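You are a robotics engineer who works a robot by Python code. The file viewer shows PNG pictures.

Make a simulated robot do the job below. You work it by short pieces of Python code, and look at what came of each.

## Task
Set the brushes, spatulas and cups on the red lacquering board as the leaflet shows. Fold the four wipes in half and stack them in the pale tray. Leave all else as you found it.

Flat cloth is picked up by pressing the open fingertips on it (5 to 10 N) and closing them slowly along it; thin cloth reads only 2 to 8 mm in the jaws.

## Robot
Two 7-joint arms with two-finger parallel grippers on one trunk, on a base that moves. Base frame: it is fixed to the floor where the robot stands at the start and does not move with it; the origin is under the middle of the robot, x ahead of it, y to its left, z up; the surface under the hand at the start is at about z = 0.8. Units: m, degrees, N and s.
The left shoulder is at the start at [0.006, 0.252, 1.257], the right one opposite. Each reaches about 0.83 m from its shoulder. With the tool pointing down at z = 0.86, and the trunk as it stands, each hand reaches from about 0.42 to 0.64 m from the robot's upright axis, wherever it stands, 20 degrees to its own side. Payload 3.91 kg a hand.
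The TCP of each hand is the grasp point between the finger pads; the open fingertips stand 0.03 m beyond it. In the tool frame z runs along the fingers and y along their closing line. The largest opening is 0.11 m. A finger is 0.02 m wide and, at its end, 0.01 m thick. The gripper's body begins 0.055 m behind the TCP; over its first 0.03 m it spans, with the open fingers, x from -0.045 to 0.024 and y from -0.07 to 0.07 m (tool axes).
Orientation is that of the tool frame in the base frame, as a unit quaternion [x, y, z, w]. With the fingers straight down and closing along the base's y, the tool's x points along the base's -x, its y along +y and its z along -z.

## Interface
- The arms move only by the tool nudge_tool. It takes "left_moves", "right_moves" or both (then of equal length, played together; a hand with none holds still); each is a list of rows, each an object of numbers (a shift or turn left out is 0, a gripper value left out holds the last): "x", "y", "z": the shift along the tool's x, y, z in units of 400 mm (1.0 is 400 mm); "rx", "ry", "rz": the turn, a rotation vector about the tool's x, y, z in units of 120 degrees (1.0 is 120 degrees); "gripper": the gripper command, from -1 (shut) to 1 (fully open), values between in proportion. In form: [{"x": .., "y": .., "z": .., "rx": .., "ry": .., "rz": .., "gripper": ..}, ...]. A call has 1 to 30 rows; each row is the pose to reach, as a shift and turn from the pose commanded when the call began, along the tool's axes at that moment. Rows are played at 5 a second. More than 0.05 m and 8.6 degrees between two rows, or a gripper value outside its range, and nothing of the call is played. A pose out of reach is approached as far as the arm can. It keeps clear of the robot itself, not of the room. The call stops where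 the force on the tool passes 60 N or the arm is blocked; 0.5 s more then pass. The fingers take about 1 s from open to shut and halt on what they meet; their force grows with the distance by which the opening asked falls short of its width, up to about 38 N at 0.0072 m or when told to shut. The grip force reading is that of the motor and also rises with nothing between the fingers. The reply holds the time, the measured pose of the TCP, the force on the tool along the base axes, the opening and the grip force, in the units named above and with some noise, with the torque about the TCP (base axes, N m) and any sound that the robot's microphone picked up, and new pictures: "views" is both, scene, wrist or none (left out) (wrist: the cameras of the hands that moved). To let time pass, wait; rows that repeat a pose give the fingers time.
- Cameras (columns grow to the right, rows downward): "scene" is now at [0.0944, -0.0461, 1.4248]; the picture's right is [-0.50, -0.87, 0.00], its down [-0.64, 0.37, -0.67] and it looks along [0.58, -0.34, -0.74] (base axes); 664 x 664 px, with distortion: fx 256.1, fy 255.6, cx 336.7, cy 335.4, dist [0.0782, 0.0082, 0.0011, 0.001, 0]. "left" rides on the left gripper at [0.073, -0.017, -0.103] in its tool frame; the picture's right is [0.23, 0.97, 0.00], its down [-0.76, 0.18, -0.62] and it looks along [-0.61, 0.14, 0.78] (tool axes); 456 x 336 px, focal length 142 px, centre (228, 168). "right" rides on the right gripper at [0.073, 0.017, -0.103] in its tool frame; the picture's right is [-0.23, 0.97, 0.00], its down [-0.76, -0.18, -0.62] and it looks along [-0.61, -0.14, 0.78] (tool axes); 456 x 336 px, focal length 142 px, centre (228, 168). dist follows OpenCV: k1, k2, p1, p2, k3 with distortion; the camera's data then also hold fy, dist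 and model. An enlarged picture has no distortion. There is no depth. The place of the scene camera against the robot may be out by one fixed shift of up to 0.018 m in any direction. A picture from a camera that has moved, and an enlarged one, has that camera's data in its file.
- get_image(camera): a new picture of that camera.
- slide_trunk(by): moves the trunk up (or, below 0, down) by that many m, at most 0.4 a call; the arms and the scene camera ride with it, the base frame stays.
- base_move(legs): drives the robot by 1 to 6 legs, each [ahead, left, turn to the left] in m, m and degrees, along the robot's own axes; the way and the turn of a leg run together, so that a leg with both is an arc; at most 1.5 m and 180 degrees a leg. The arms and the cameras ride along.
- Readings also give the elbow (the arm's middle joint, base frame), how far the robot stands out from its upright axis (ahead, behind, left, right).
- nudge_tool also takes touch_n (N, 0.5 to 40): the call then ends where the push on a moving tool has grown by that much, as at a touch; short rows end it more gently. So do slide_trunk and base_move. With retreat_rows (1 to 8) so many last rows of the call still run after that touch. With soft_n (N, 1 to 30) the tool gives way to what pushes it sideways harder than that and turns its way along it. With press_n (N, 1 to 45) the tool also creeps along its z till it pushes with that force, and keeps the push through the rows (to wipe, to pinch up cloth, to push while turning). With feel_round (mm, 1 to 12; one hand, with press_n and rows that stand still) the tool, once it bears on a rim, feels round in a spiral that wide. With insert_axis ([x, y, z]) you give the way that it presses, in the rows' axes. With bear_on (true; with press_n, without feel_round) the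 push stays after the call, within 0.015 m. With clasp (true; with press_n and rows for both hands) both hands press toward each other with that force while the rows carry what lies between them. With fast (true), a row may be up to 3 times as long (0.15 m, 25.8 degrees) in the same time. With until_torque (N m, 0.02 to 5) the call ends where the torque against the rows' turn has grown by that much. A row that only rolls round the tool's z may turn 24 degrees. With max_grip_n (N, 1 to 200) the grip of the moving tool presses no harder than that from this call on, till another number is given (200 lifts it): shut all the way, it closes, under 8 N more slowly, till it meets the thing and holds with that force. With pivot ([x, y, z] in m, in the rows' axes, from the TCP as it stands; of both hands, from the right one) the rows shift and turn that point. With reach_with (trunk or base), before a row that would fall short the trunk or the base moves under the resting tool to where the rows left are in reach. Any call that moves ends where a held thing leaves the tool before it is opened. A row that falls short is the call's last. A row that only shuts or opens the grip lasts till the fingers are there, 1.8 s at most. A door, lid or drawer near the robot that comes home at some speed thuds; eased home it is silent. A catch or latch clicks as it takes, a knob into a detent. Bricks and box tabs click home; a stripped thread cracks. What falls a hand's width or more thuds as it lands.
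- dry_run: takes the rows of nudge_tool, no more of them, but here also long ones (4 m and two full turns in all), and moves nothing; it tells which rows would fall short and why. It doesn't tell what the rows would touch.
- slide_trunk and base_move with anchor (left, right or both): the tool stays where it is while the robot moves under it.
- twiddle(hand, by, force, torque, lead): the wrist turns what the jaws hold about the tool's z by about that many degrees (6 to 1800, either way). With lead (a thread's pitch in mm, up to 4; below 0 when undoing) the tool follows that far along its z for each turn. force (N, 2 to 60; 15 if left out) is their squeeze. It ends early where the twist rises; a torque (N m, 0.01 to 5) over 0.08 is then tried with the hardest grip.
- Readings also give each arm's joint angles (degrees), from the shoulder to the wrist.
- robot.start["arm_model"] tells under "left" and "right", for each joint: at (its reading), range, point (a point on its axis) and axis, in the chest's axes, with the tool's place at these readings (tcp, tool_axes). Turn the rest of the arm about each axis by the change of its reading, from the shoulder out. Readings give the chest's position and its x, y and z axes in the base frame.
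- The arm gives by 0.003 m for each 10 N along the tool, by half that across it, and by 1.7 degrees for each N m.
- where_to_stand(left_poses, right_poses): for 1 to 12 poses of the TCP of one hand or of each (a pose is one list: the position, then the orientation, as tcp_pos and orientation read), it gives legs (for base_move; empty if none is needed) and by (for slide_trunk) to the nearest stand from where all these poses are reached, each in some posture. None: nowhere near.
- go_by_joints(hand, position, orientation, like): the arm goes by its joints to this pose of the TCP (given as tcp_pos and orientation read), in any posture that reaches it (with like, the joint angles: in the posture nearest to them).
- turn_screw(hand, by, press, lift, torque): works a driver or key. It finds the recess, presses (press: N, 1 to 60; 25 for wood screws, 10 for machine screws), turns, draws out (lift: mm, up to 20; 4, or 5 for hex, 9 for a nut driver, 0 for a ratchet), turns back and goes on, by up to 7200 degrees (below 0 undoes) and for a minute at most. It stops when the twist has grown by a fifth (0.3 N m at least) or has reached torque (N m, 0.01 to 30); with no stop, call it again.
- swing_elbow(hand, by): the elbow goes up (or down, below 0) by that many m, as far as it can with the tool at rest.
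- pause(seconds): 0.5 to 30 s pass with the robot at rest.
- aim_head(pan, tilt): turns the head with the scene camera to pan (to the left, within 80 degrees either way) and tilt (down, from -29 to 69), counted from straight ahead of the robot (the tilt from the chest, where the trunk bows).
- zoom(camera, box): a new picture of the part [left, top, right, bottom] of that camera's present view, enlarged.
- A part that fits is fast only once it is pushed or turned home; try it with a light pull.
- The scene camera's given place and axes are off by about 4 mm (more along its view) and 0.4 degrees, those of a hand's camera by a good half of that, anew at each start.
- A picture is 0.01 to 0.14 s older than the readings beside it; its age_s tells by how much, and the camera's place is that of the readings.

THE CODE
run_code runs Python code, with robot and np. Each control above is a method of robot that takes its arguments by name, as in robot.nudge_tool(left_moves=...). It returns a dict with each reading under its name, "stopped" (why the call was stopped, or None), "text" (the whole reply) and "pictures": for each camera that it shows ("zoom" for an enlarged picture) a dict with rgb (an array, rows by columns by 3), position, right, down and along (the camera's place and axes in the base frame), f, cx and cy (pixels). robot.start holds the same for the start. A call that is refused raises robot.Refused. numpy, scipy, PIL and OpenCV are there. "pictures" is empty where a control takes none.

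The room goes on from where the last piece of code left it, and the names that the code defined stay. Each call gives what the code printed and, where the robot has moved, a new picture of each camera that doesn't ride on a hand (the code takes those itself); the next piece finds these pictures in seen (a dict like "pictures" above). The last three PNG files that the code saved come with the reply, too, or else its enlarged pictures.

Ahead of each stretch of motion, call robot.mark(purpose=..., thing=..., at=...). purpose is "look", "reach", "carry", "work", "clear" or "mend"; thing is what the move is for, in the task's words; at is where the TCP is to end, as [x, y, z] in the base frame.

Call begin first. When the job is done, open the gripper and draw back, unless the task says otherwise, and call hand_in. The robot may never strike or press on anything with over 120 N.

Request:
begin()

```text
The code runs in /workdir/runs/start0.
clock: 0.0
left_tcp_pos: [0.3682, -0.0085, 0.96]
left_orientation: [-0.003, 1.0, -0.001, 0.001]
left_contact_force: [0.0, 0.0, 0.0]
left_ft_torque: [0.0, 0.0, 0.0]
left_finger_gap: 0.11
left_grip_force: 0.1
left_joint angles: [67.2, 10.9, -74.0, 99.9, 61.1, -103.1, 81.6]
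left_elbow: [0.296, 0.287, 1.094]
right_tcp_pos: [0.3106, -0.3915, 0.9548]
right_orientation: [-0.002, 1.0, 0.0, 0.004]
right_contact_force: [0.0, 0.0, 0.0]
right_ft_torque: [0.0, 0.0, 0.0]
right_finger_gap: 0.11
right_grip_force: 0.0
right_joint angles: [13.1, 66.6, -13.8, 124.6, 65.9, -96.2, 36.9]
right_elbow: [0.048, -0.5551, 1.1209]
trunk travel left (down, up): [-0.51, 0.004]
robot x, y, heading: [0.0004, 0.0021, -0.0]
stands out: [0.41, 0.28, 0.34, 0.64]
chest position: [-0.0134, -0.0001, 1.2597]
chest axes: [[0.9903, 0.0, -0.1389], [0.0, 1.0, 0.0], [0.1389, 0.0, 0.9903]]
head pan, tilt: [-30.0, 47.6]
at 0 s; pictures: scene
```

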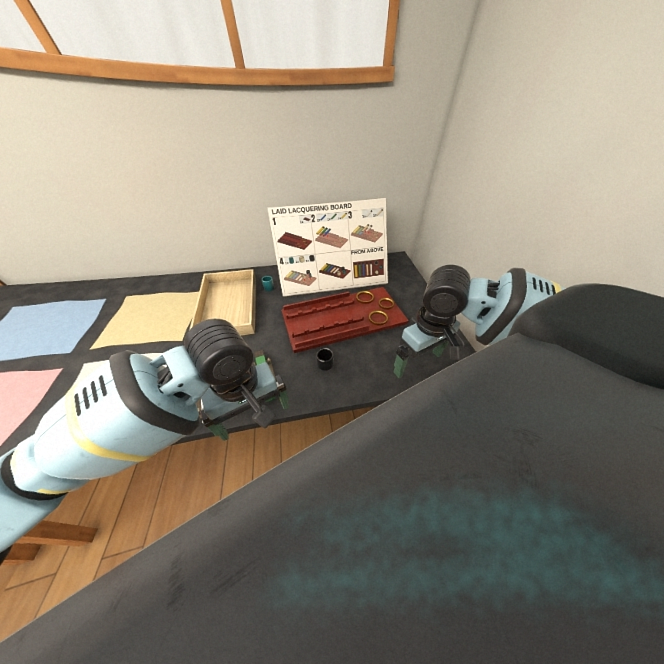

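```python
from PIL import Image
import json
def save(p,name):
    Image.fromarray(p['rgb']).save(name)
print(robot.start.keys())
print(robot.start['arm_model'])
z=robot.zoom(camera='scene',box=[262,190,396,304]); save(z['pictures']['zoom'],'a.png')
print({k:v for k,v in z['pictures']['zoom'].items() if k!='rgb'}, z['pictures']['zoom']['rgb'].shape)
z2=robot.zoom(camera='scene',box=[250,260,420,390]); save(z2['pictures']['zoom'],'b.png')
```

```text
dict_keys(['stopped', 'text', 'clock', 'left_tcp_pos', 'left_orientation', 'left_contact_force', 'left_ft_torque', 'left_finger_gap', 'left_grip_force', 'left_joint angles', 'left_elbow', 'right_tcp_pos', 'right_orientation', 'right_contact_force', 'right_ft_torque', 'right_finger_gap', 'right_grip_force', 'right_joint angles', 'right_elbow', 'trunk travel left (down, up)', 'robot x, y, heading', 'stands out', 'chest position', 'chest axes', 'head pan, tilt', 'pictures', 'arm_model'])
{'left': {'at': [67.25, 10.9, -74.02, 99.88, 61.1, -103.1, 81.62], 'range': [[-66.0, 170.0], [-23.0, 147.0], [-147.0, 147.0], [2.0, 144.0], [-164.0, 164.0], [-115.0, 115.0], [-172.0, 172.0]], 'point': [[0.02, 0.182, 0.0], [0.02, 0.252, 0.0], [0.1104, 0.2709, -0.0379], [0.3296, 0.2866, -0.1209], [0.369, 0.1927, -0.107], [0.3929, -0.0084, -0.0556], [0.4006, -0.0084, -0.1101]], 'axis': [[0.0, -1.0, 0.0], [0.3868, 0.0, 0.9222], [-0.9055, -0.189, 0.3798], [-0.3239, -0.2703, -0.9067], [-0.1145, 0.9625, -0.246], [-0.9787, -0.1518, -0.1382], [-0.14, 0.001, 0.9902]], 'slides': [False, False, False, False, False, False, False], 'tcp': [0.4195, -0.0085, -0.2437], 'tool_axes': [[-0.9901, -0.0062, -0.14], [-0.006, 1.0, -0.0018], [0.14, -0.001, -0.9902]]}, 'right': {'at': [13.07, 66.62, -13.8, 124.61, 65.95, -96.2, 36.92], 'range': [[-66.0, 170.0], [-23.0, 147.0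], [-147.0, 147.0], [2.0, 144.0], [-164.0, 164.0], [-115.0, 115.0], [-172.0, 172.0]], 'point': [[0.02, -0.182, 0.0], [0.02, -0.252, 0.0], [0.029, -0.3436, -0.0386], [0.0797, -0.5546, -0.1284], [0.1744, -0.5168, -0.1158], [0.3349, -0.3916, -0.0688], [0.3431, -0.3915, -0.1232]], 'axis': [[0.0, -1.0, 0.0], [-0.9741, 0.0, -0.2261], [0.0897, -0.9179, -0.3865], [0.0308, -0.3853, 0.9223], [0.7683, 0.5993, 0.2248], [0.5963, -0.7978, 0.0887], [0.1482, 0.0007, -0.989]], 'slides': [False, False, False, False, False, False, False], 'tcp': [0.3631, -0.3914, -0.2567], 'tool_axes': [[-0.989, -0.0027, -0.1482], [-0.0028, 1.0, 0.0003], [0.1482, 0.0007, -0.989]]}}
{'position': array([ 0.0944, -0.0461,  1.4248]), 'right': array([-0.5001, -0.866 ,  0.    ]), 'down': array([-0.6393,  0.3692, -0.6745]), 'along': array([ 0.5841, -0.3373, -0.7383]), 'f': 1276.6, 'cx': 370.0, 'cy': 764.8, 'age_s': 0.026} (664, 664, 3)
at 0 s; pictures: a.png, b.png
```

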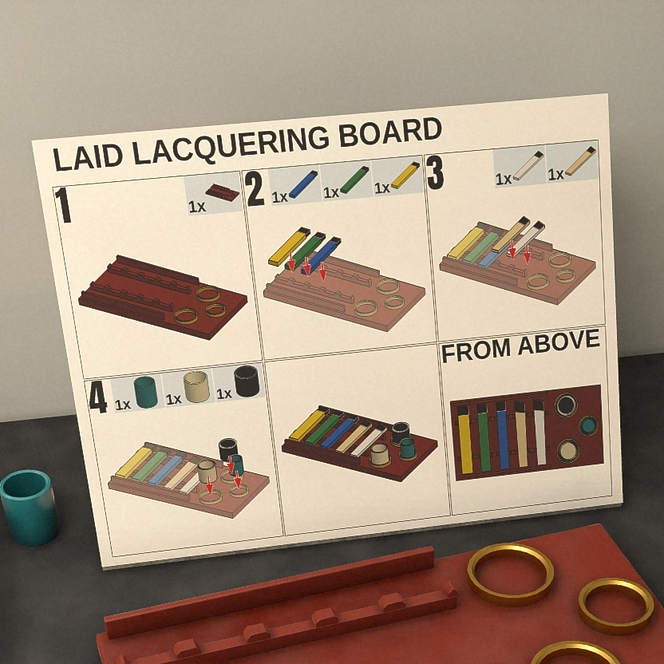

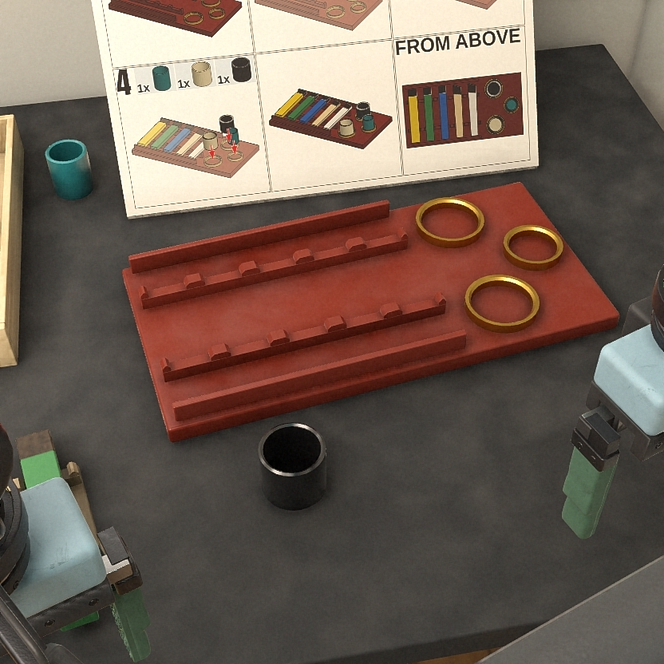

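```python
z=robot.zoom(camera='scene',box=[345,245,392,292]); save(z['pictures']['zoom'],'a.png')
L=robot.get_image(camera='left');R=robot.get_image(camera='right')
def up(p,s): 
    im=Image.fromarray(p['rgb']); return im.resize((int(im.width*s),int(im.height*s)),Image.LANCZOS)
up(L['pictures']['left'],2).save('b.png');up(R['pictures']['right'],2).save('c.png')
print({k:v for k,v in L['pictures']['left'].items() if k!='rgb'})
print({k:v for k,v in robot.start['pictures']['scene'].items() if k!='rgb'})
```

```text
{'position': array([ 0.295 , -0.0263,  1.0634]), 'right': array([-0.2339,  0.9722, -0.0012]), 'down': array([0.7607, 0.1838, 0.6226]), 'along': array([ 0.6055,  0.1448, -0.7826]), 'f': 141.9, 'cx': 228.0, 'cy': 168.0, 'age_s': 0.025}
{'position': array([ 0.0944, -0.0461,  1.4248]), 'right': array([-0.5001, -0.866 ,  0.    ]), 'down': array([-0.6393,  0.3692, -0.6745]), 'along': array([ 0.5841, -0.3373, -0.7383]), 'f': 256.1, 'cx': 336.7, 'cy': 335.4, 'fy': 255.6, 'dist': array([0.0782, 0.0082, 0.0011, 0.001 , 0.    ]), 'model': 'radial', 'age_s': 0.026}
at 0 s; pictures: a.png, b.png, c.png
```

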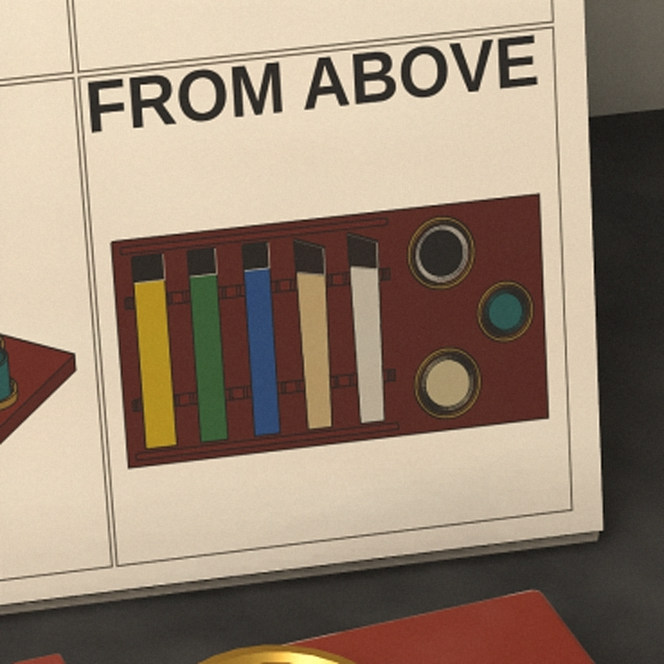

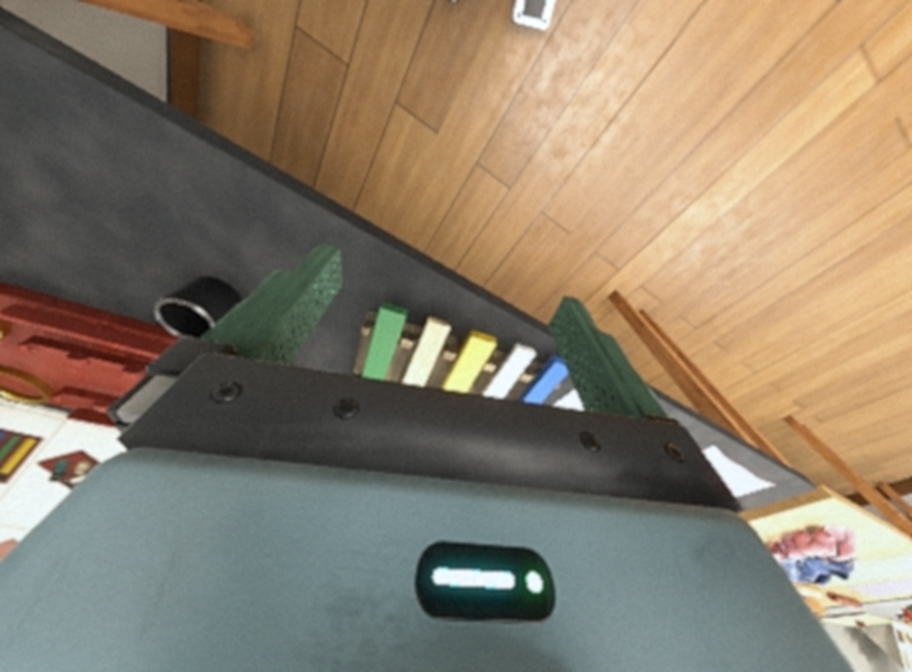

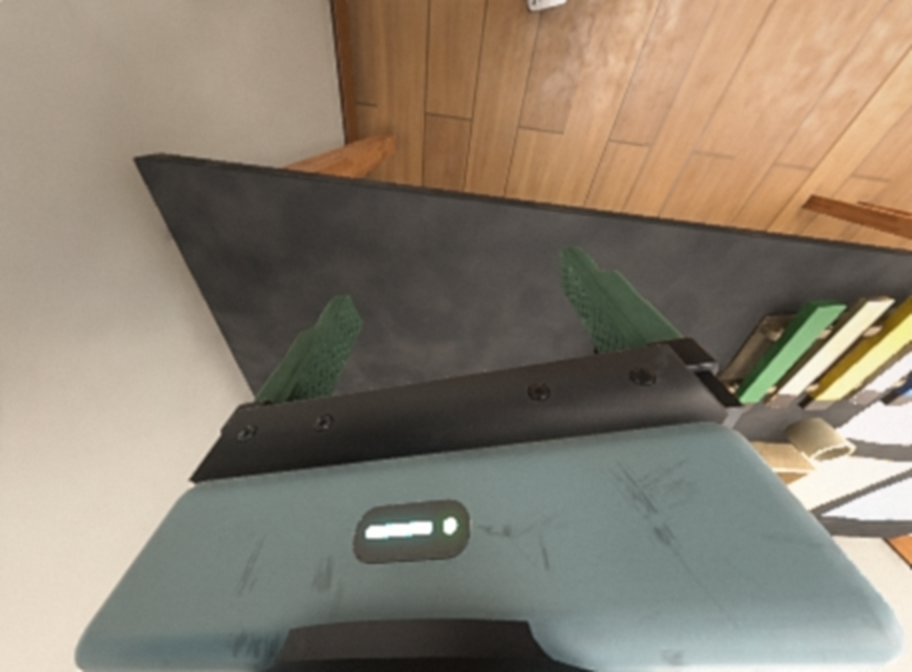

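```python
import cv2
from scipy.spatial.transform import Rotation as Rot
np.set_printoptions(precision=4,suppress=True)
def ray(p,u,v):
    if 'dist' in p and p['dist'] is not None:
        K=np.array([[p['f'],0,p['cx']],[0,p.get('fy',p['f']),p['cy']],[0,0,1.]])
        x,y=cv2.undistortPointsIter(np.array([[[u,v]]],float),K,np.array(p['dist'],float),None,None,(3,100,1e-9))[0,0]
    else:
        x=(u-p['cx'])/p['f'];y=(v-p['cy'])/p.get('fy',p['f'])
    d=np.array(p['along'])+x*np.array(p['right'])+y*np.array(p['down'])
    return np.array(p['position'],float),d/np.linalg.norm(d)
def onz(p,u,v,z):
    o,d=ray(p,u,v); return o+d*(z-o[2])/d[2]
def proj(p,P):
    P=np.atleast_2d(np.array(P,float))-np.array(p['position'])
    c=np.stack([P@np.array(p['right']),P@np.array(p['down']),P@np.array(p['along'])],1)
    x=c[:,0]/c[:,2];y=c[:,1]/c[:,2]
    if 'dist' in p and p['dist'] is not None:
        k1,k2,p1,p2,k3=p['dist'];r2=x*x+y*y;f=1+k1*r2+k2*r2**2+k3*r2**3
        x,y=x*f+2*p1*x*y+p2*(r2+2*x*x),y*f+p1*(r2+2*y*y)+2*p2*x*y
    return np.stack([p['f']*x+p['cx'],p.get('fy',p['f'])*y+p['cy']],1)
def tri(obs):
    A=np.zeros((3,3));b=np.zeros(3)
    for p,u,v in obs:
        o,d=ray(p,u,v);M=np.eye(3)-np.outer(d,d);A+=M;b+=M@o
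    X=np.linalg.solve(A,b)
    return X,[float(np.linalg.norm(np.cross(X-ray(p,u,v)[0],ray(p,u,v)[1]))) for p,u,v in obs]
S0=robot.start['pictures']['scene']; Z_board0=z2['pictures']['zoom']; L0=L['pictures']['left'];R0=R['pictures']['right']
for n,(u,v) in dict(fl=(170,441),fr=(619,324),br=(521,185),bl=(123,272),blackcup=(294,490),teal=(71,185)).items():
    print(n,onz(Z_board0,u,v,0.8))
for n,(u,v) in dict(edge1=(205,438),edge2=(385,400),back1=(0,285),back2=(405,252),tray1=(253,333),tray2=(253,272),tray3=(203,275)).items():
    print(n,onz(S0,u,v,0.8))
robot.mark(purpose='look',thing='wipes and tray',at=[0.3682,-0.0085,0.96])
r=robot.aim_head(pan=15,tilt=48)
print(r['text'])
```

```text
fl [ 0.5921 -0.1795  0.8   ]
fr [ 0.5159 -0.5734  0.8   ]
br [ 0.7191 -0.6195  0.8   ]
bl [ 0.7974 -0.222   0.8   ]
blackcup [ 0.5014 -0.2419  0.8   ]
teal [ 0.9466 -0.2257  0.8   ]
edge1 [0.4599 0.1024 0.8   ]
edge2 [ 0.322  -0.3262  0.8   ]
back1 [1.3897 0.5718 0.8   ]
back2 [ 0.8841 -0.8662  0.8   ]
tray1 [ 0.7367 -0.0972  0.8   ]
tray2 [ 1.0788 -0.2076  0.8   ]
tray3 [ 1.1533 -0.0255  0.8   ]
clock: 1.5
left_tcp_pos: [0.3682, -0.0086, 0.96]
left_orientation: [-0.003, 1.0, -0.001, 0.001]
left_contact_force: [0.0, 0.0, 0.1]
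left_ft_torque: [0.0, -0.01, 0.0]
left_finger_gap: 0.11
left_grip_force: 0.1
left_joint angles: [67.2, 10.9, -74.0, 99.9, 61.1, -103.1, 81.6]
left_elbow: [0.296, 0.287, 1.094]
right_tcp_pos: [0.3106, -0.3916, 0.9548]
right_orientation: [-0.002, 1.0, 0.0, 0.004]
right_contact_force: [0.0, 0.0, 0.0]
right_ft_torque: [0.0, 0.01, -0.01]
right_finger_gap: 0.11
right_grip_force: 0.1
right_joint angles: [13.1, 66.6, -13.8, 124.6, 65.9, -96.2, 36.9]
right_elbow: [0.048, -0.5551, 1.1209]
trunk travel left (down, up): [-0.51, 0.004]
robot x, y, heading: [0.0004, 0.0021, -0.0]
stands out: [0.41, 0.28, 0.34, 0.64]
chest position: [-0.0134, -0.0001, 1.2597]
chest axes: [[0.9903, 0.0, -0.1389], [0.0, 1.0, 0.0], [0.1389, 0.0, 0.9903]]
head pan, tilt: [14.9, 48.0]
at 2 s; pictures: scene
```

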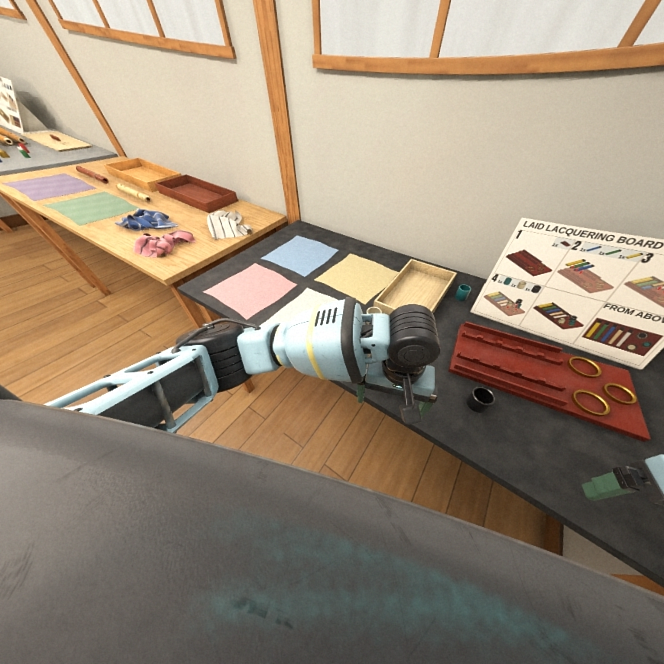

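```python
from PIL import ImageDraw
S1=r['pictures']['scene']
def topview(p,x0,x1,y0,y1,z=0.8,res=0.002,grid=0.1,th=0.0):
    # picture up = +x', left = +y' ; frame rotated by th about base origin
    H=int((x1-x0)/res);W=int((y1-y0)/res)
    xs=x1-(np.arange(H)+.5)*res;ys=y1-(np.arange(W)+.5)*res
    X,Y=np.meshgrid(xs,ys,indexing='ij')
    c,s=np.cos(np.radians(th)),np.sin(np.radians(th))
    P=np.stack([c*X-s*Y,s*X+c*Y,np.full_like(X,z)],-1).reshape(-1,3)
    uv=proj(p,P).reshape(H,W,2).astype(np.float32)
    beh=((P-np.array(p['position']))@np.array(p['along'])<=0.01).reshape(H,W); uv[beh]=-10
    im=Image.fromarray(cv2.remap(np.ascontiguousarray(p['rgb']),uv[...,0],uv[...,1],cv2.INTER_CUBIC))
    d=ImageDraw.Draw(im,'RGBA')
    if grid:
        for x in np.arange(np.ceil(x0/grid)*grid,x1,grid):
            d.line([(0,(x1-x)/res),(W,(x1-x)/res)],fill=(0,255,255,70));d.text((2,(x1-x)/res),'%.2f'%x,fill=(255,255,0))
        for y in np.arange(np.ceil(y0/grid)*grid,y1,grid):
            d.line([((y1-y)/res,0),((y1-y)/res,H)],fill=(0,255,255,70));d.text(((y1-y)/res+2,2),'%.2f'%y,fill=(255,255,0))
    return im
topview(S1,0.1,1.6,-0.9,1.1,res=0.002).save('a.png')
z=robot.zoom(camera='scene',box=[170,200,480,400]); Zw0=z['pictures']['zoom']; save(Zw0,'b.png')
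z=robot.zoom(camera='scene',box=[440,270,660,460]); Zb1=z['pictures']['zoom']; save(Zb1,'c.png')
```

```text
at 2 s; pictures: a.png, b.png, c.png
```

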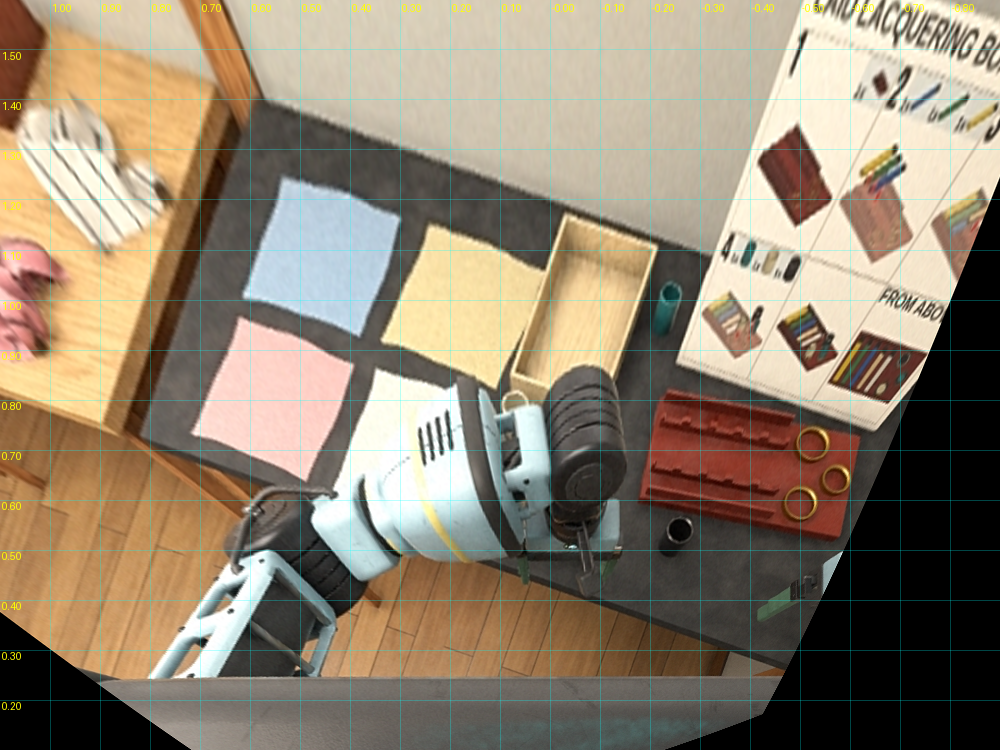

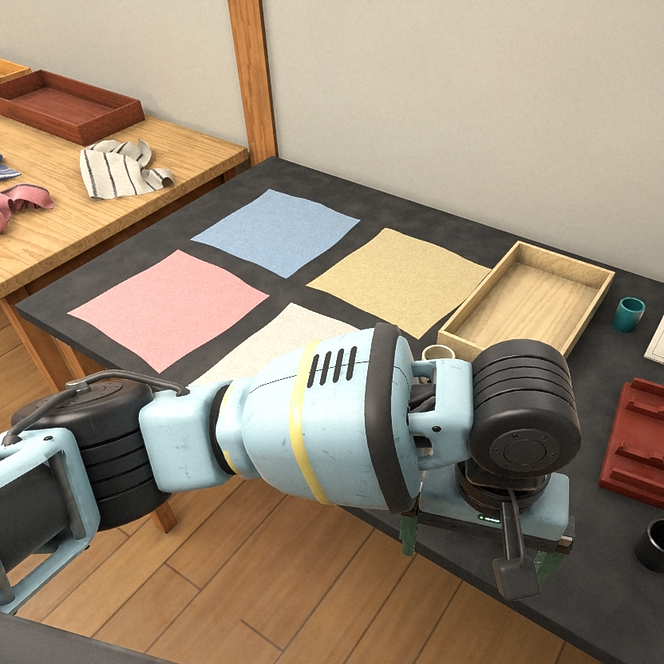

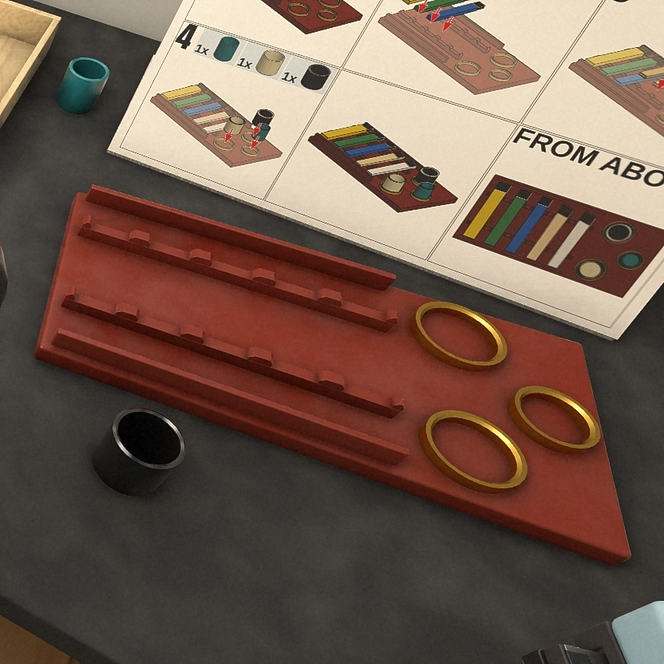

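```python
TH=-17.9
cT,sT=np.cos(np.radians(TH)),np.sin(np.radians(TH))
def T2B(u,v,z=None):
    a=[cT*u-sT*v,sT*u+cT*v]
    return np.array(a if z is None else a+[z])
def B2T(P):
    P=np.array(P,float); o=P.copy(); o[...,0]=cT*P[...,0]+sT*P[...,1]; o[...,1]=-sT*P[...,0]+cT*P[...,1]; return o
print('wall base',[B2T(onz(R0,u/2,v/2,0.0)) for u,v in [(340,10),(352,135)]])
print('wall base S1',[B2T(onz(S1,u,v,0.0)) for u,v in [(560,560),(610,575)]])
print('table corner',B2T(onz(R0,136/2,157/2,0.8)), B2T(onz(R0,900/2,252/2,0.8)))
print('white thing',onz(L0,533/2,28/2,0.0),onz(L0,533/2,28/2,0.3),onz(R0,545/2,10/2,0.0),onz(R0,545/2,10/2,0.3), tri([(L0,533/2,28/2),(R0,545/2,10/2)]))
for n,(a,b) in dict(green=((392,308),(826,303)),beige=((438,320),(876,299))).items():
    X,e=tri([(L0,a[0]/2,a[1]/2),(R0,b[0]/2,b[1]/2)]);print(n,X,B2T(X),e)
def Rdown(yaw,tilt=0):
    # fingers down; yaw=0: tool x=-X, y=+Y. tilt>0: fingers lean ahead
    return Rot.from_euler('z',yaw,degrees=True)*Rot.from_euler('y',-tilt,degrees=True)*Rot.from_quat([0,1,0,0])
def pose(P,yaw,tilt=0): return list(map(float,P))+list(map(float,Rdown(yaw,tilt).as_quat()))
for name,kw in dict(
  Ltools=dict(left_poses=[pose([0.55,0.05,0.85],-18),pose([0.55,-0.08,0.85],-18),pose([0.69,-0.24,0.85],-11),pose([0.65,-0.42,0.85],-11),pose([0.65,-0.42,0.92],-11)]),
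  Rtools=dict(right_poses=[pose([0.57,0.1,0.85],-18),pose([0.55,-0.08,0.85],-18),pose([0.69,-0.24,0.85],-11),pose([0.65,-0.42,0.85],-11),pose([0.65,-0.42,0.92],-11)]),
  Rteal=dict(right_poses=[pose([0.95,-0.22,0.85],-18)]),
  Rteal30=dict(right_poses=[pose([0.95,-0.22,0.85],-18,30)]),
  Lfar=dict(left_poses=[pose(T2B(1.0,0.4,0.83),-18)]),
  ).items():
    try:
        w=robot.where_to_stand(**kw);print(name,w['text'])
    except Exception as e: print(name,e)
```

```text
wall base [array([ 0.179 , -0.5843,  0.    ]), array([ 0.4341, -0.5909,  0.    ])]
wall base S1 [array([ 0.6433, -0.6332,  0.    ]), array([ 0.7036, -0.7743, -0.    ])]
table corner [ 0.3908 -0.5257  0.8   ] [0.4094 0.1423 0.8   ]
white thing [0.0883 0.1261 0.    ] [0.1466 0.0831 0.3   ] [ 0.1045 -0.1152  0.    ] [ 0.1417 -0.1888  0.3   ] (array([-0.1437,  0.3002, -1.511 ]), [0.07287960749472876, 0.07287960749472869])
green [ 0.4636 -0.0531  0.8199] [0.4575 0.092  0.8199] [0.00023337406068863693, 0.0002333740606886629]
beige [ 0.4706 -0.0045  0.8171] [0.4492 0.1403 0.8171] [0.0013295068993409566, 0.001329506899340734]
Ltools legs: [[0.075, -0.3, 0.0], [0.0, 0.0, -30.0]]
by: -0.1
Rtools legs: [[0.075, 0.0, 0.0], [0.0, 0.0, 15.0]]
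by: -0.1
Rteal legs: [[0.3, 0.075, 0.0], [0.0, 0.0, 15.0]]
by: -0.2
Rteal30 legs: [[0.3, 0.075, 0.0]]
by: -0.1
Lfar legs: [[0.375, 0.0, 0.0], [0.0, 0.0, -30.0]]
by: -0.1
at 2 s; pictures: scene
```

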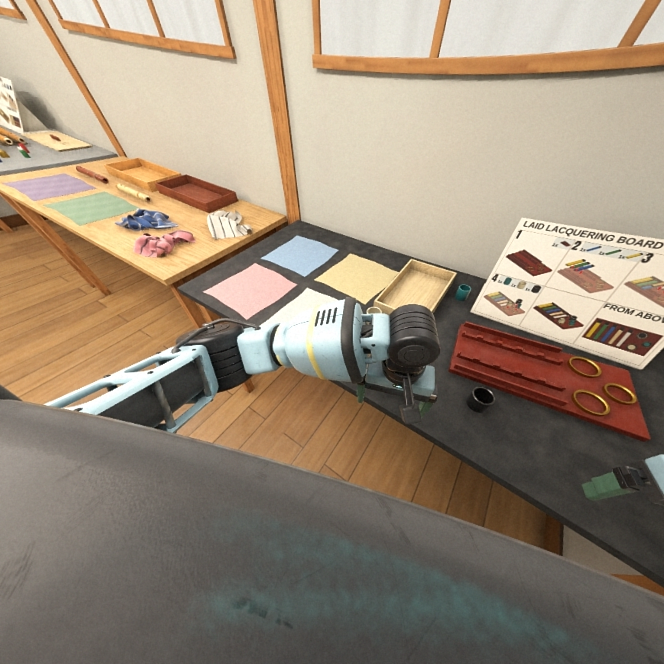

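```python
z=robot.zoom(camera='left',box=[160,120,310,230]); Zl0=z['pictures']['zoom']; save(Zl0,'a.png')
z=robot.zoom(camera='right',box=[340,130,456,270]); Zr0=z['pictures']['zoom']; save(Zr0,'b.png')
z=robot.zoom(camera='left',box=[190,0,310,80]); save(z['pictures']['zoom'],'c.png')
print(Zl0['rgb'].shape,Zr0['rgb'].shape)
```

```text
(336, 456, 3) (336, 456, 3)
at 2 s; pictures: a.png, b.png, c.png
```

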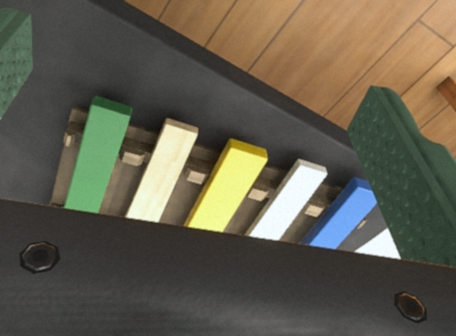

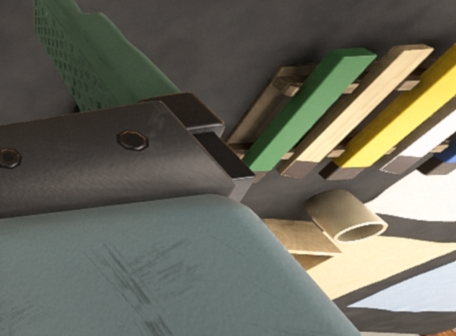

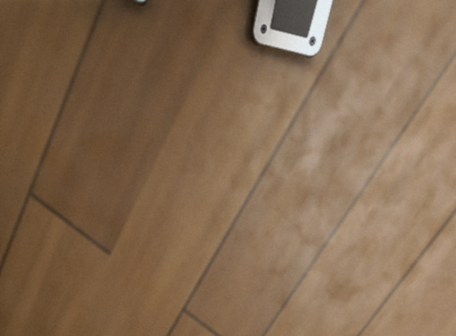

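```python
from scipy.spatial.transform import Slerp
from scipy.ndimage import gaussian_filter1d
cur=dict(r)
CMD={}
def upd(res,moved=()):
    global cur
    cur={**cur,**{k:v for k,v in res.items() if k not in('pictures',)}}
    return res
def meas(h): return np.array(cur[h+'_tcp_pos'],float),Rot.from_quat(cur[h+'_orientation'])
def g_of(gap): return float(np.clip(gap/0.055-1,-1,1))
GR={'left':1.0,'right':1.0}
def brief(res,hands=('left','right')):
    s='t=%.1f stopped=%s'%(res['clock'],res['stopped'])
    for h in hands:
        R_=Rot.from_quat(res[h+'_orientation']); 
        s+='\n %s p=%s T=%s z=%s y=%s F=%s gap=%.4f gf=%.1f elb=%s q=%s'%(h,np.array(res[h+'_tcp_pos']),B2T(res[h+'_tcp_pos'])[:2],R_.apply([0,0,1]).round(3),R_.apply([0,1,0]).round(3),res[h+'_contact_force'],res[h+'_finger_gap'],res[h+'_grip_force'],res[h+'_elbow'],res[h+'_joint angles'])
    extra=[l for l in res['text'].split('\n') if l.split(':')[0] not in res and not l.startswith('at ')]
    if extra: s+='\n '+' | '.join(extra)
    print(s)
def dense(P0,R0_,g0,keys,blend=0.03,N=200):
    # keys: list of (P,R,g) ; returns dense polyline with rounded corners
    Ps=[np.array(P0,float)];Rs=[R0_];gs=[g0]
    for k in keys:
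        Ps.append(np.array(k[0],float));Rs.append(k[1] if len(k)>1 and k[1] is not None else Rs[-1]);gs.append(k[2] if len(k)>2 and k[2] is not None else gs[-1])
    return np.array(Ps),Rs,np.array(gs)
def plan(paths,v=0.04,w=7.0,blend=0.025,ease=True,start=None):
    # paths: {hand:[(P,R,g),...]} same number of keys per hand. v: m per row, w: deg per row
    D={h:dense(*(start[h] if start and h in start else meas(h)),GR[h],k) for h,k in paths.items()}
    n=len(next(iter(paths.values())))
    vs=v if np.ndim(v) else [v]*n
    seg=np.zeros(n)
    for h,(Ps,Rs,gs) in D.items():
        for i in range(n):
            seg[i]=max(seg[i],np.linalg.norm(Ps[i+1]-Ps[i])/vs[i],np.degrees((Rs[i].inv()*Rs[i+1]).magnitude())/w,abs(gs[i+1]-gs[i])/0.45,1e-3)
    tk=np.r_[0,np.cumsum(seg)];Tt=tk[-1]
    dt=0.02; sig=blend/max(vs)
    pad=2.0*sig if blend>0 else 0
    ts=np.arange(-pad-1,Tt+pad+1+dt,dt)
    nrow=max(1,int(np.ceil(Tt+2*pad-0.25)))
    tr=-pad+(np.arange(1,nrow+1))*(Tt+2*pad)/nrow
    out={}
    for h,(Ps,Rs,gs) in D.items():
        Q=np.array([x.as_quat() for x in Rs])
        for i in range(1,len(Q)):
            if Q[i]@Q[i-1]<0:Q[i]*=-1
        tc=np.clip(ts,0,Tt)
        q=Slerp(tk,Rot.from_quat(Q))(tc).as_quat()
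        for i in range(1,len(q)):
            if q[i]@q[i-1]<0:q[i]*=-1
        X=np.c_[np.stack([np.interp(tc,tk,Ps[:,j]) for j in range(3)],1),q]
        if sig>0: X=gaussian_filter1d(X,sig/dt,axis=0,mode='nearest',truncate=2.0)
        Xr=np.stack([np.interp(tr,ts,X[:,j]) for j in range(7)],1)
        Xr[-1,:3]=Ps[-1];Xr[-1,3:]=Q[-1]
        gr=np.interp(np.clip(tr,0,Tt),tk,gs)
        out[h]=[(x[:3],Rot.from_quat(x[3:]),g) for x,g in zip(Xr,gr)]
    return out
def rows_of(h,lst,start=None,grip=True):
    P0,R0_=start if start else meas(h);rows=[]
    for P,R_,g in lst:
        d=R0_.inv().apply(np.array(P)-P0)/0.4; rv=np.degrees((R0_.inv()*R_).as_rotvec())/120
        row=dict(x=float(d[0]),y=float(d[1]),z=float(d[2]),rx=float(rv[0]),ry=float(rv[1]),rz=float(rv[2]))
        if grip and g is not None: row['gripper']=float(np.clip(g,-1,1))
        rows.append(row)
    return rows
def go(paths,v=0.04,w=7.0,blend=0.025,dry=False,hold=0,quiet=False,start=None,**kw):
    pl=plan(paths,v,w,blend,start=start)
    args={}
    for h,l in pl.items():
        l=l+[l[-1]]*hold
        changes=any(abs(x[2]-GR[h])>1e-6 for x in l)
        args[h+'_moves']=rows_of(h,l,start.get(h) if start else None,grip=changes)
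    n=len(next(iter(args.values())))
    if dry:
        if n>30: args={k:[a[i] for i in np.linspace(0,n-1,30).round().astype(int)] for k,a in args.items()}
        res=robot.dry_run(**args);print('rows',n,res['text']);return res
    assert n<=30,n
    res=upd(robot.nudge_tool(**args,**kw))
    for h,l in pl.items():
        GR[h]=l[-1][2]; CMD[h]=(l[-1][0],l[-1][1])
    if not quiet: brief(res,list(paths))
    return res
print(r['left_orientation'],r['left_tcp_pos'])
go({'left':[([0.35,0.36,0.98],Rdown(0))]},dry=True)
```

```text
[-0.003, 1.0, -0.001, 0.001] [0.3682, -0.0086, 0.96]
rows 12 every row is in reach
at 2 s; pictures: scene
```

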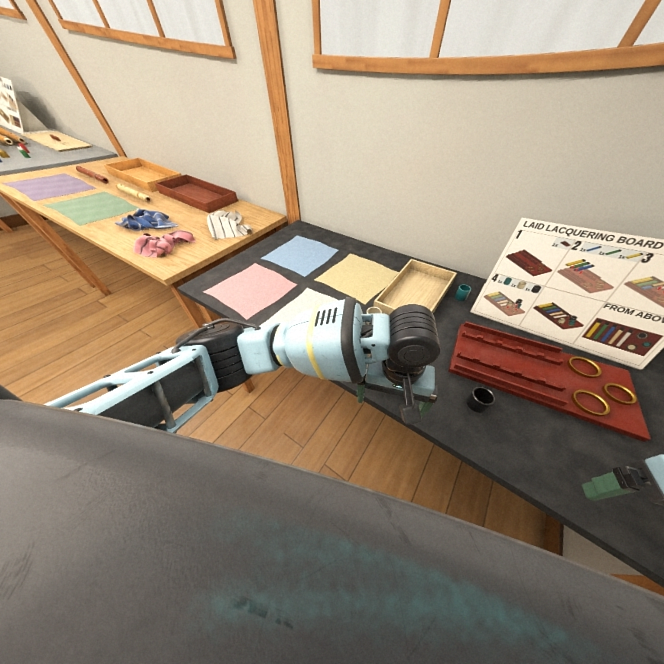

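```python
robot.mark(purpose='look',thing='brushes and spatulas on the rack',at=[0.36,0.36,1.04])
r=go({'left':[([0.36,0.36,1.04],Rdown(0))]})
S2=robot.get_image(camera='scene')['pictures']['scene']
c=proj(S2,[0.56,0.03,0.82])[0];print(c)
z=robot.zoom(camera='scene',box=[c[0]-60,c[1]-65,c[0]+60,c[1]+55]); Zk=z['pictures']['zoom']; save(Zk,'a.png')
topview(Zk,0.4,0.8,-0.05,0.4,z=0.825,res=0.0005,grid=0.05,th=TH).save('b.png')
```

```text
t=4.3 stopped=None
 left p=[0.3596 0.3596 1.0408] T=[0.2317 0.4527] z=[ 0.002  0.004 -1.   ] y=[0.002 1.    0.004] F=[0.1, 0.1, 0.0] gap=0.1100 gf=0.0 elb=[0.1261, 0.5608, 1.2128] q=[72.1, 72.3, -65.3, 120.6, 83.2, -94.0, 46.3]
[375.0365 360.8526]
at 4 s; pictures: scene, a.png, b.png
```

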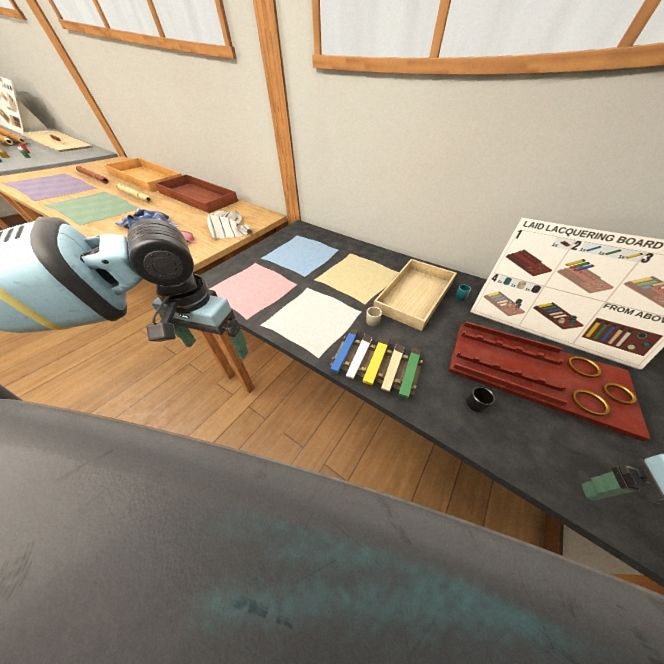

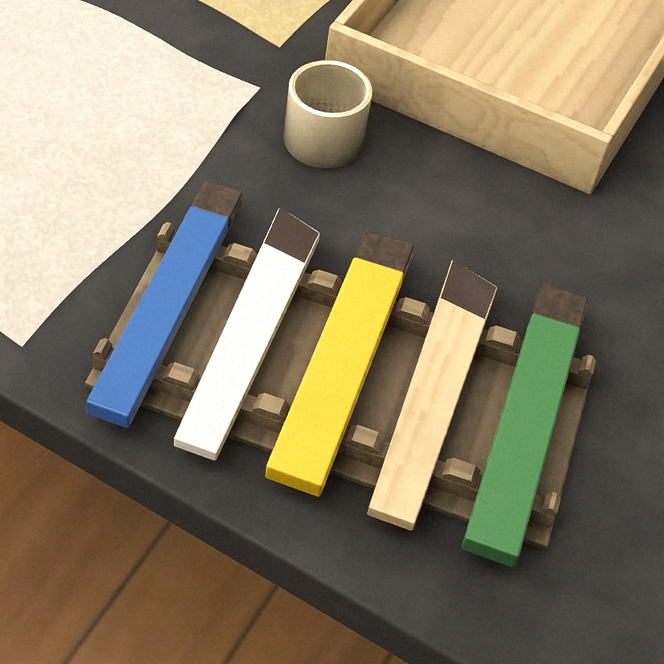

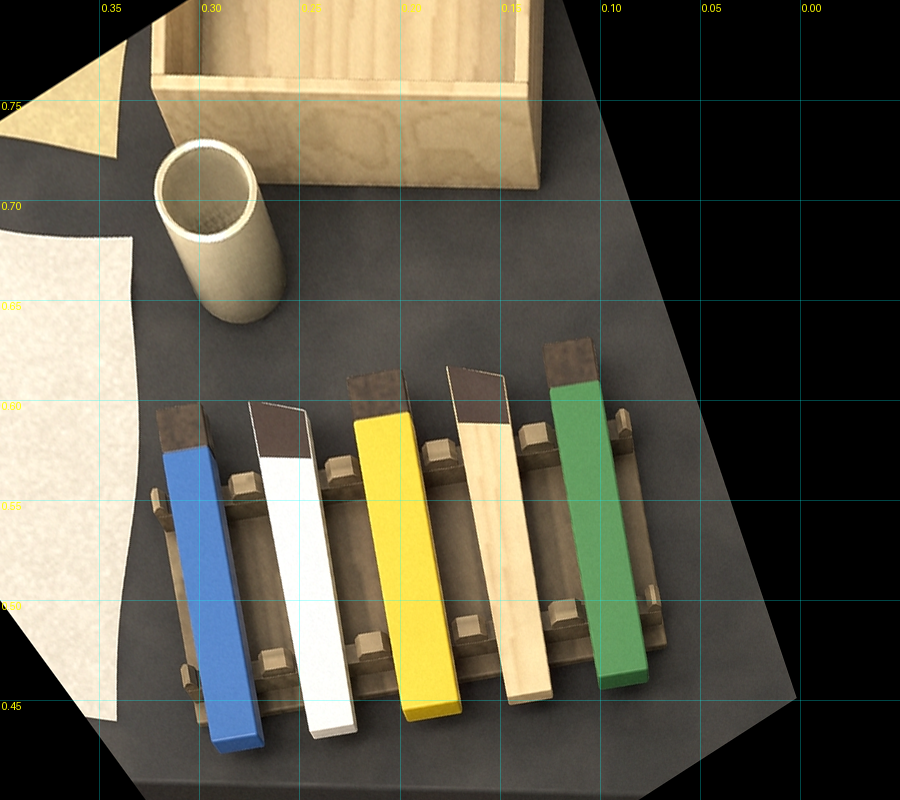

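```python
L1=robot.get_image(camera='left')['pictures']['left']; up(L1,2).save('a.png')
up(Zl0,2.5).save('b.png'); up(Zr0,2.5).save('c.png')
```

```text
at 4 s; pictures: a.png, b.png, c.png
```

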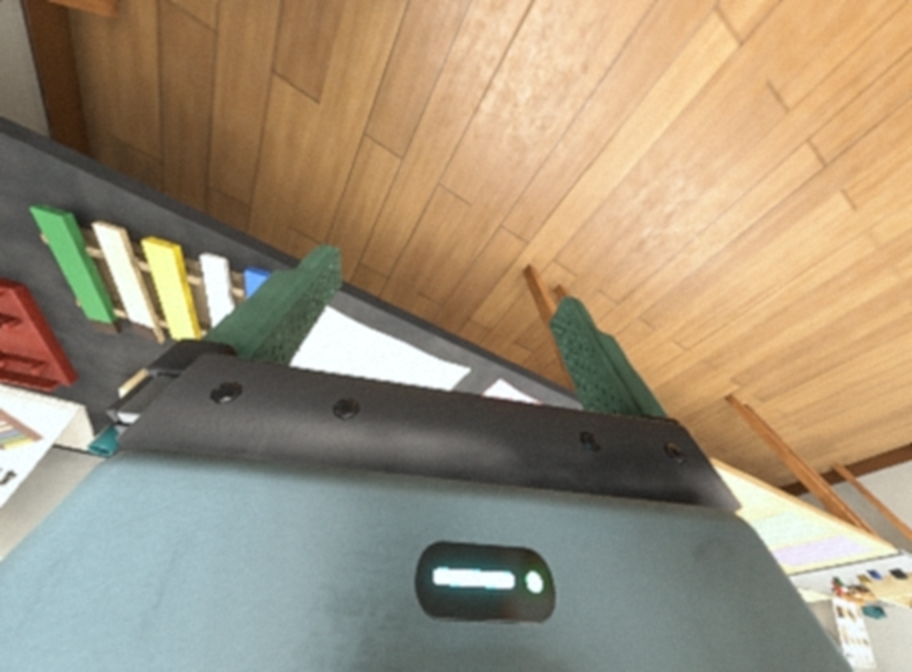

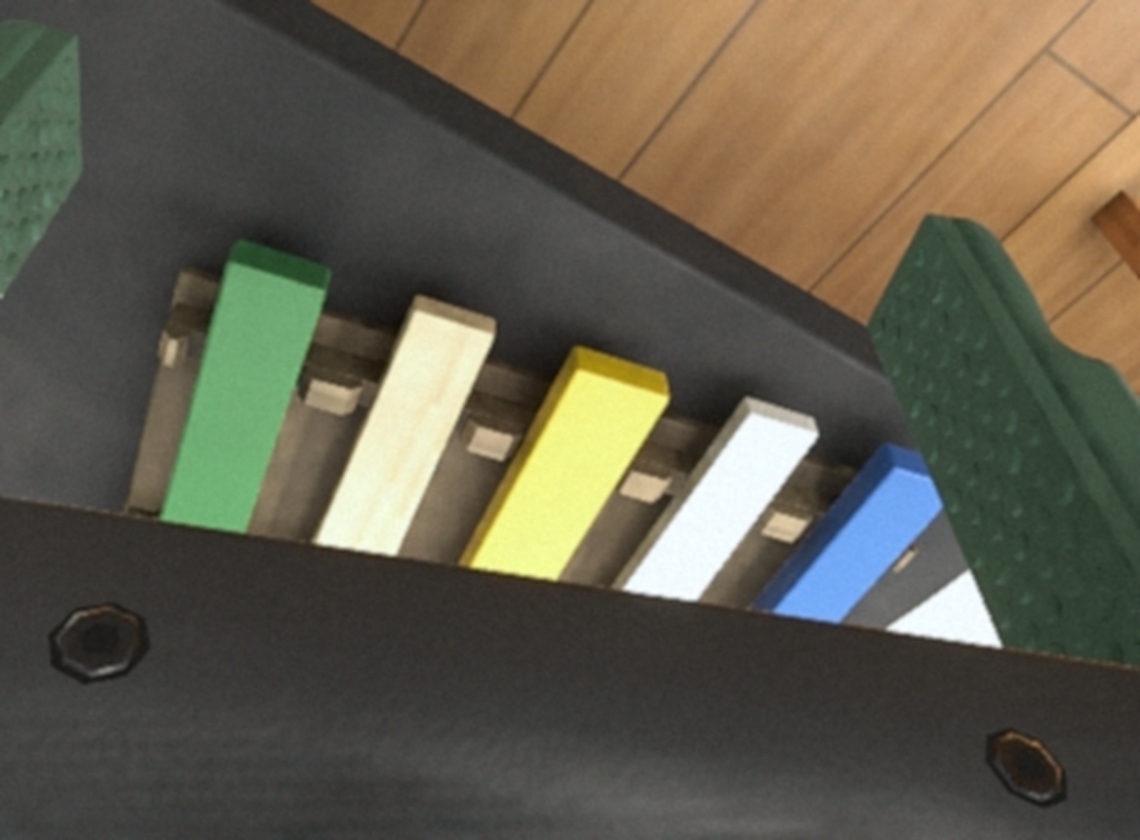

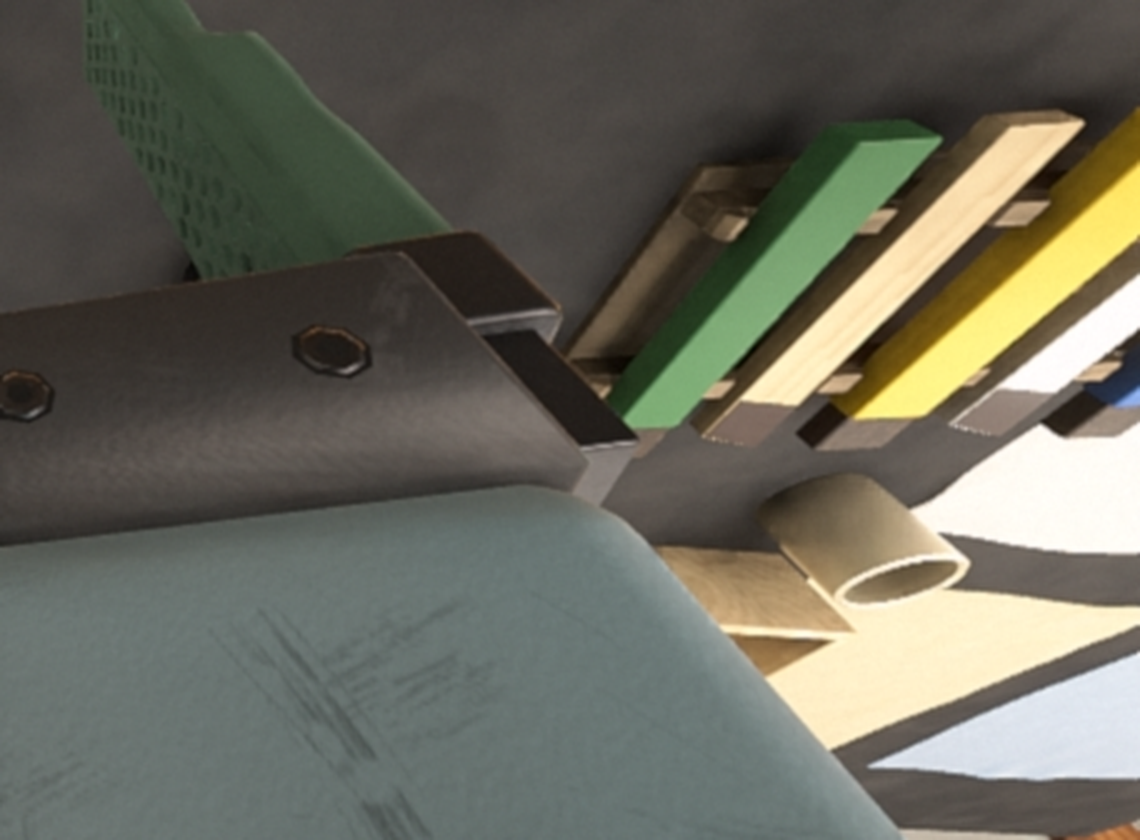

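```python
z=robot.zoom(camera='left',box=[0,85,150,200]); Zl1=z['pictures']['zoom']; up(Zl1,2.5).save('a.png')
def crop(p,box,s,name=None):
    im=Image.fromarray(p['rgb']).crop(box); im=im.resize((int(im.width*s),int(im.height*s)),Image.BICUBIC)
    if name: im.save(name)
    return im
crop(Zk,(60,160,610,590),2,'b.png')
```

```text
at 4 s; pictures: a.png, b.png
```

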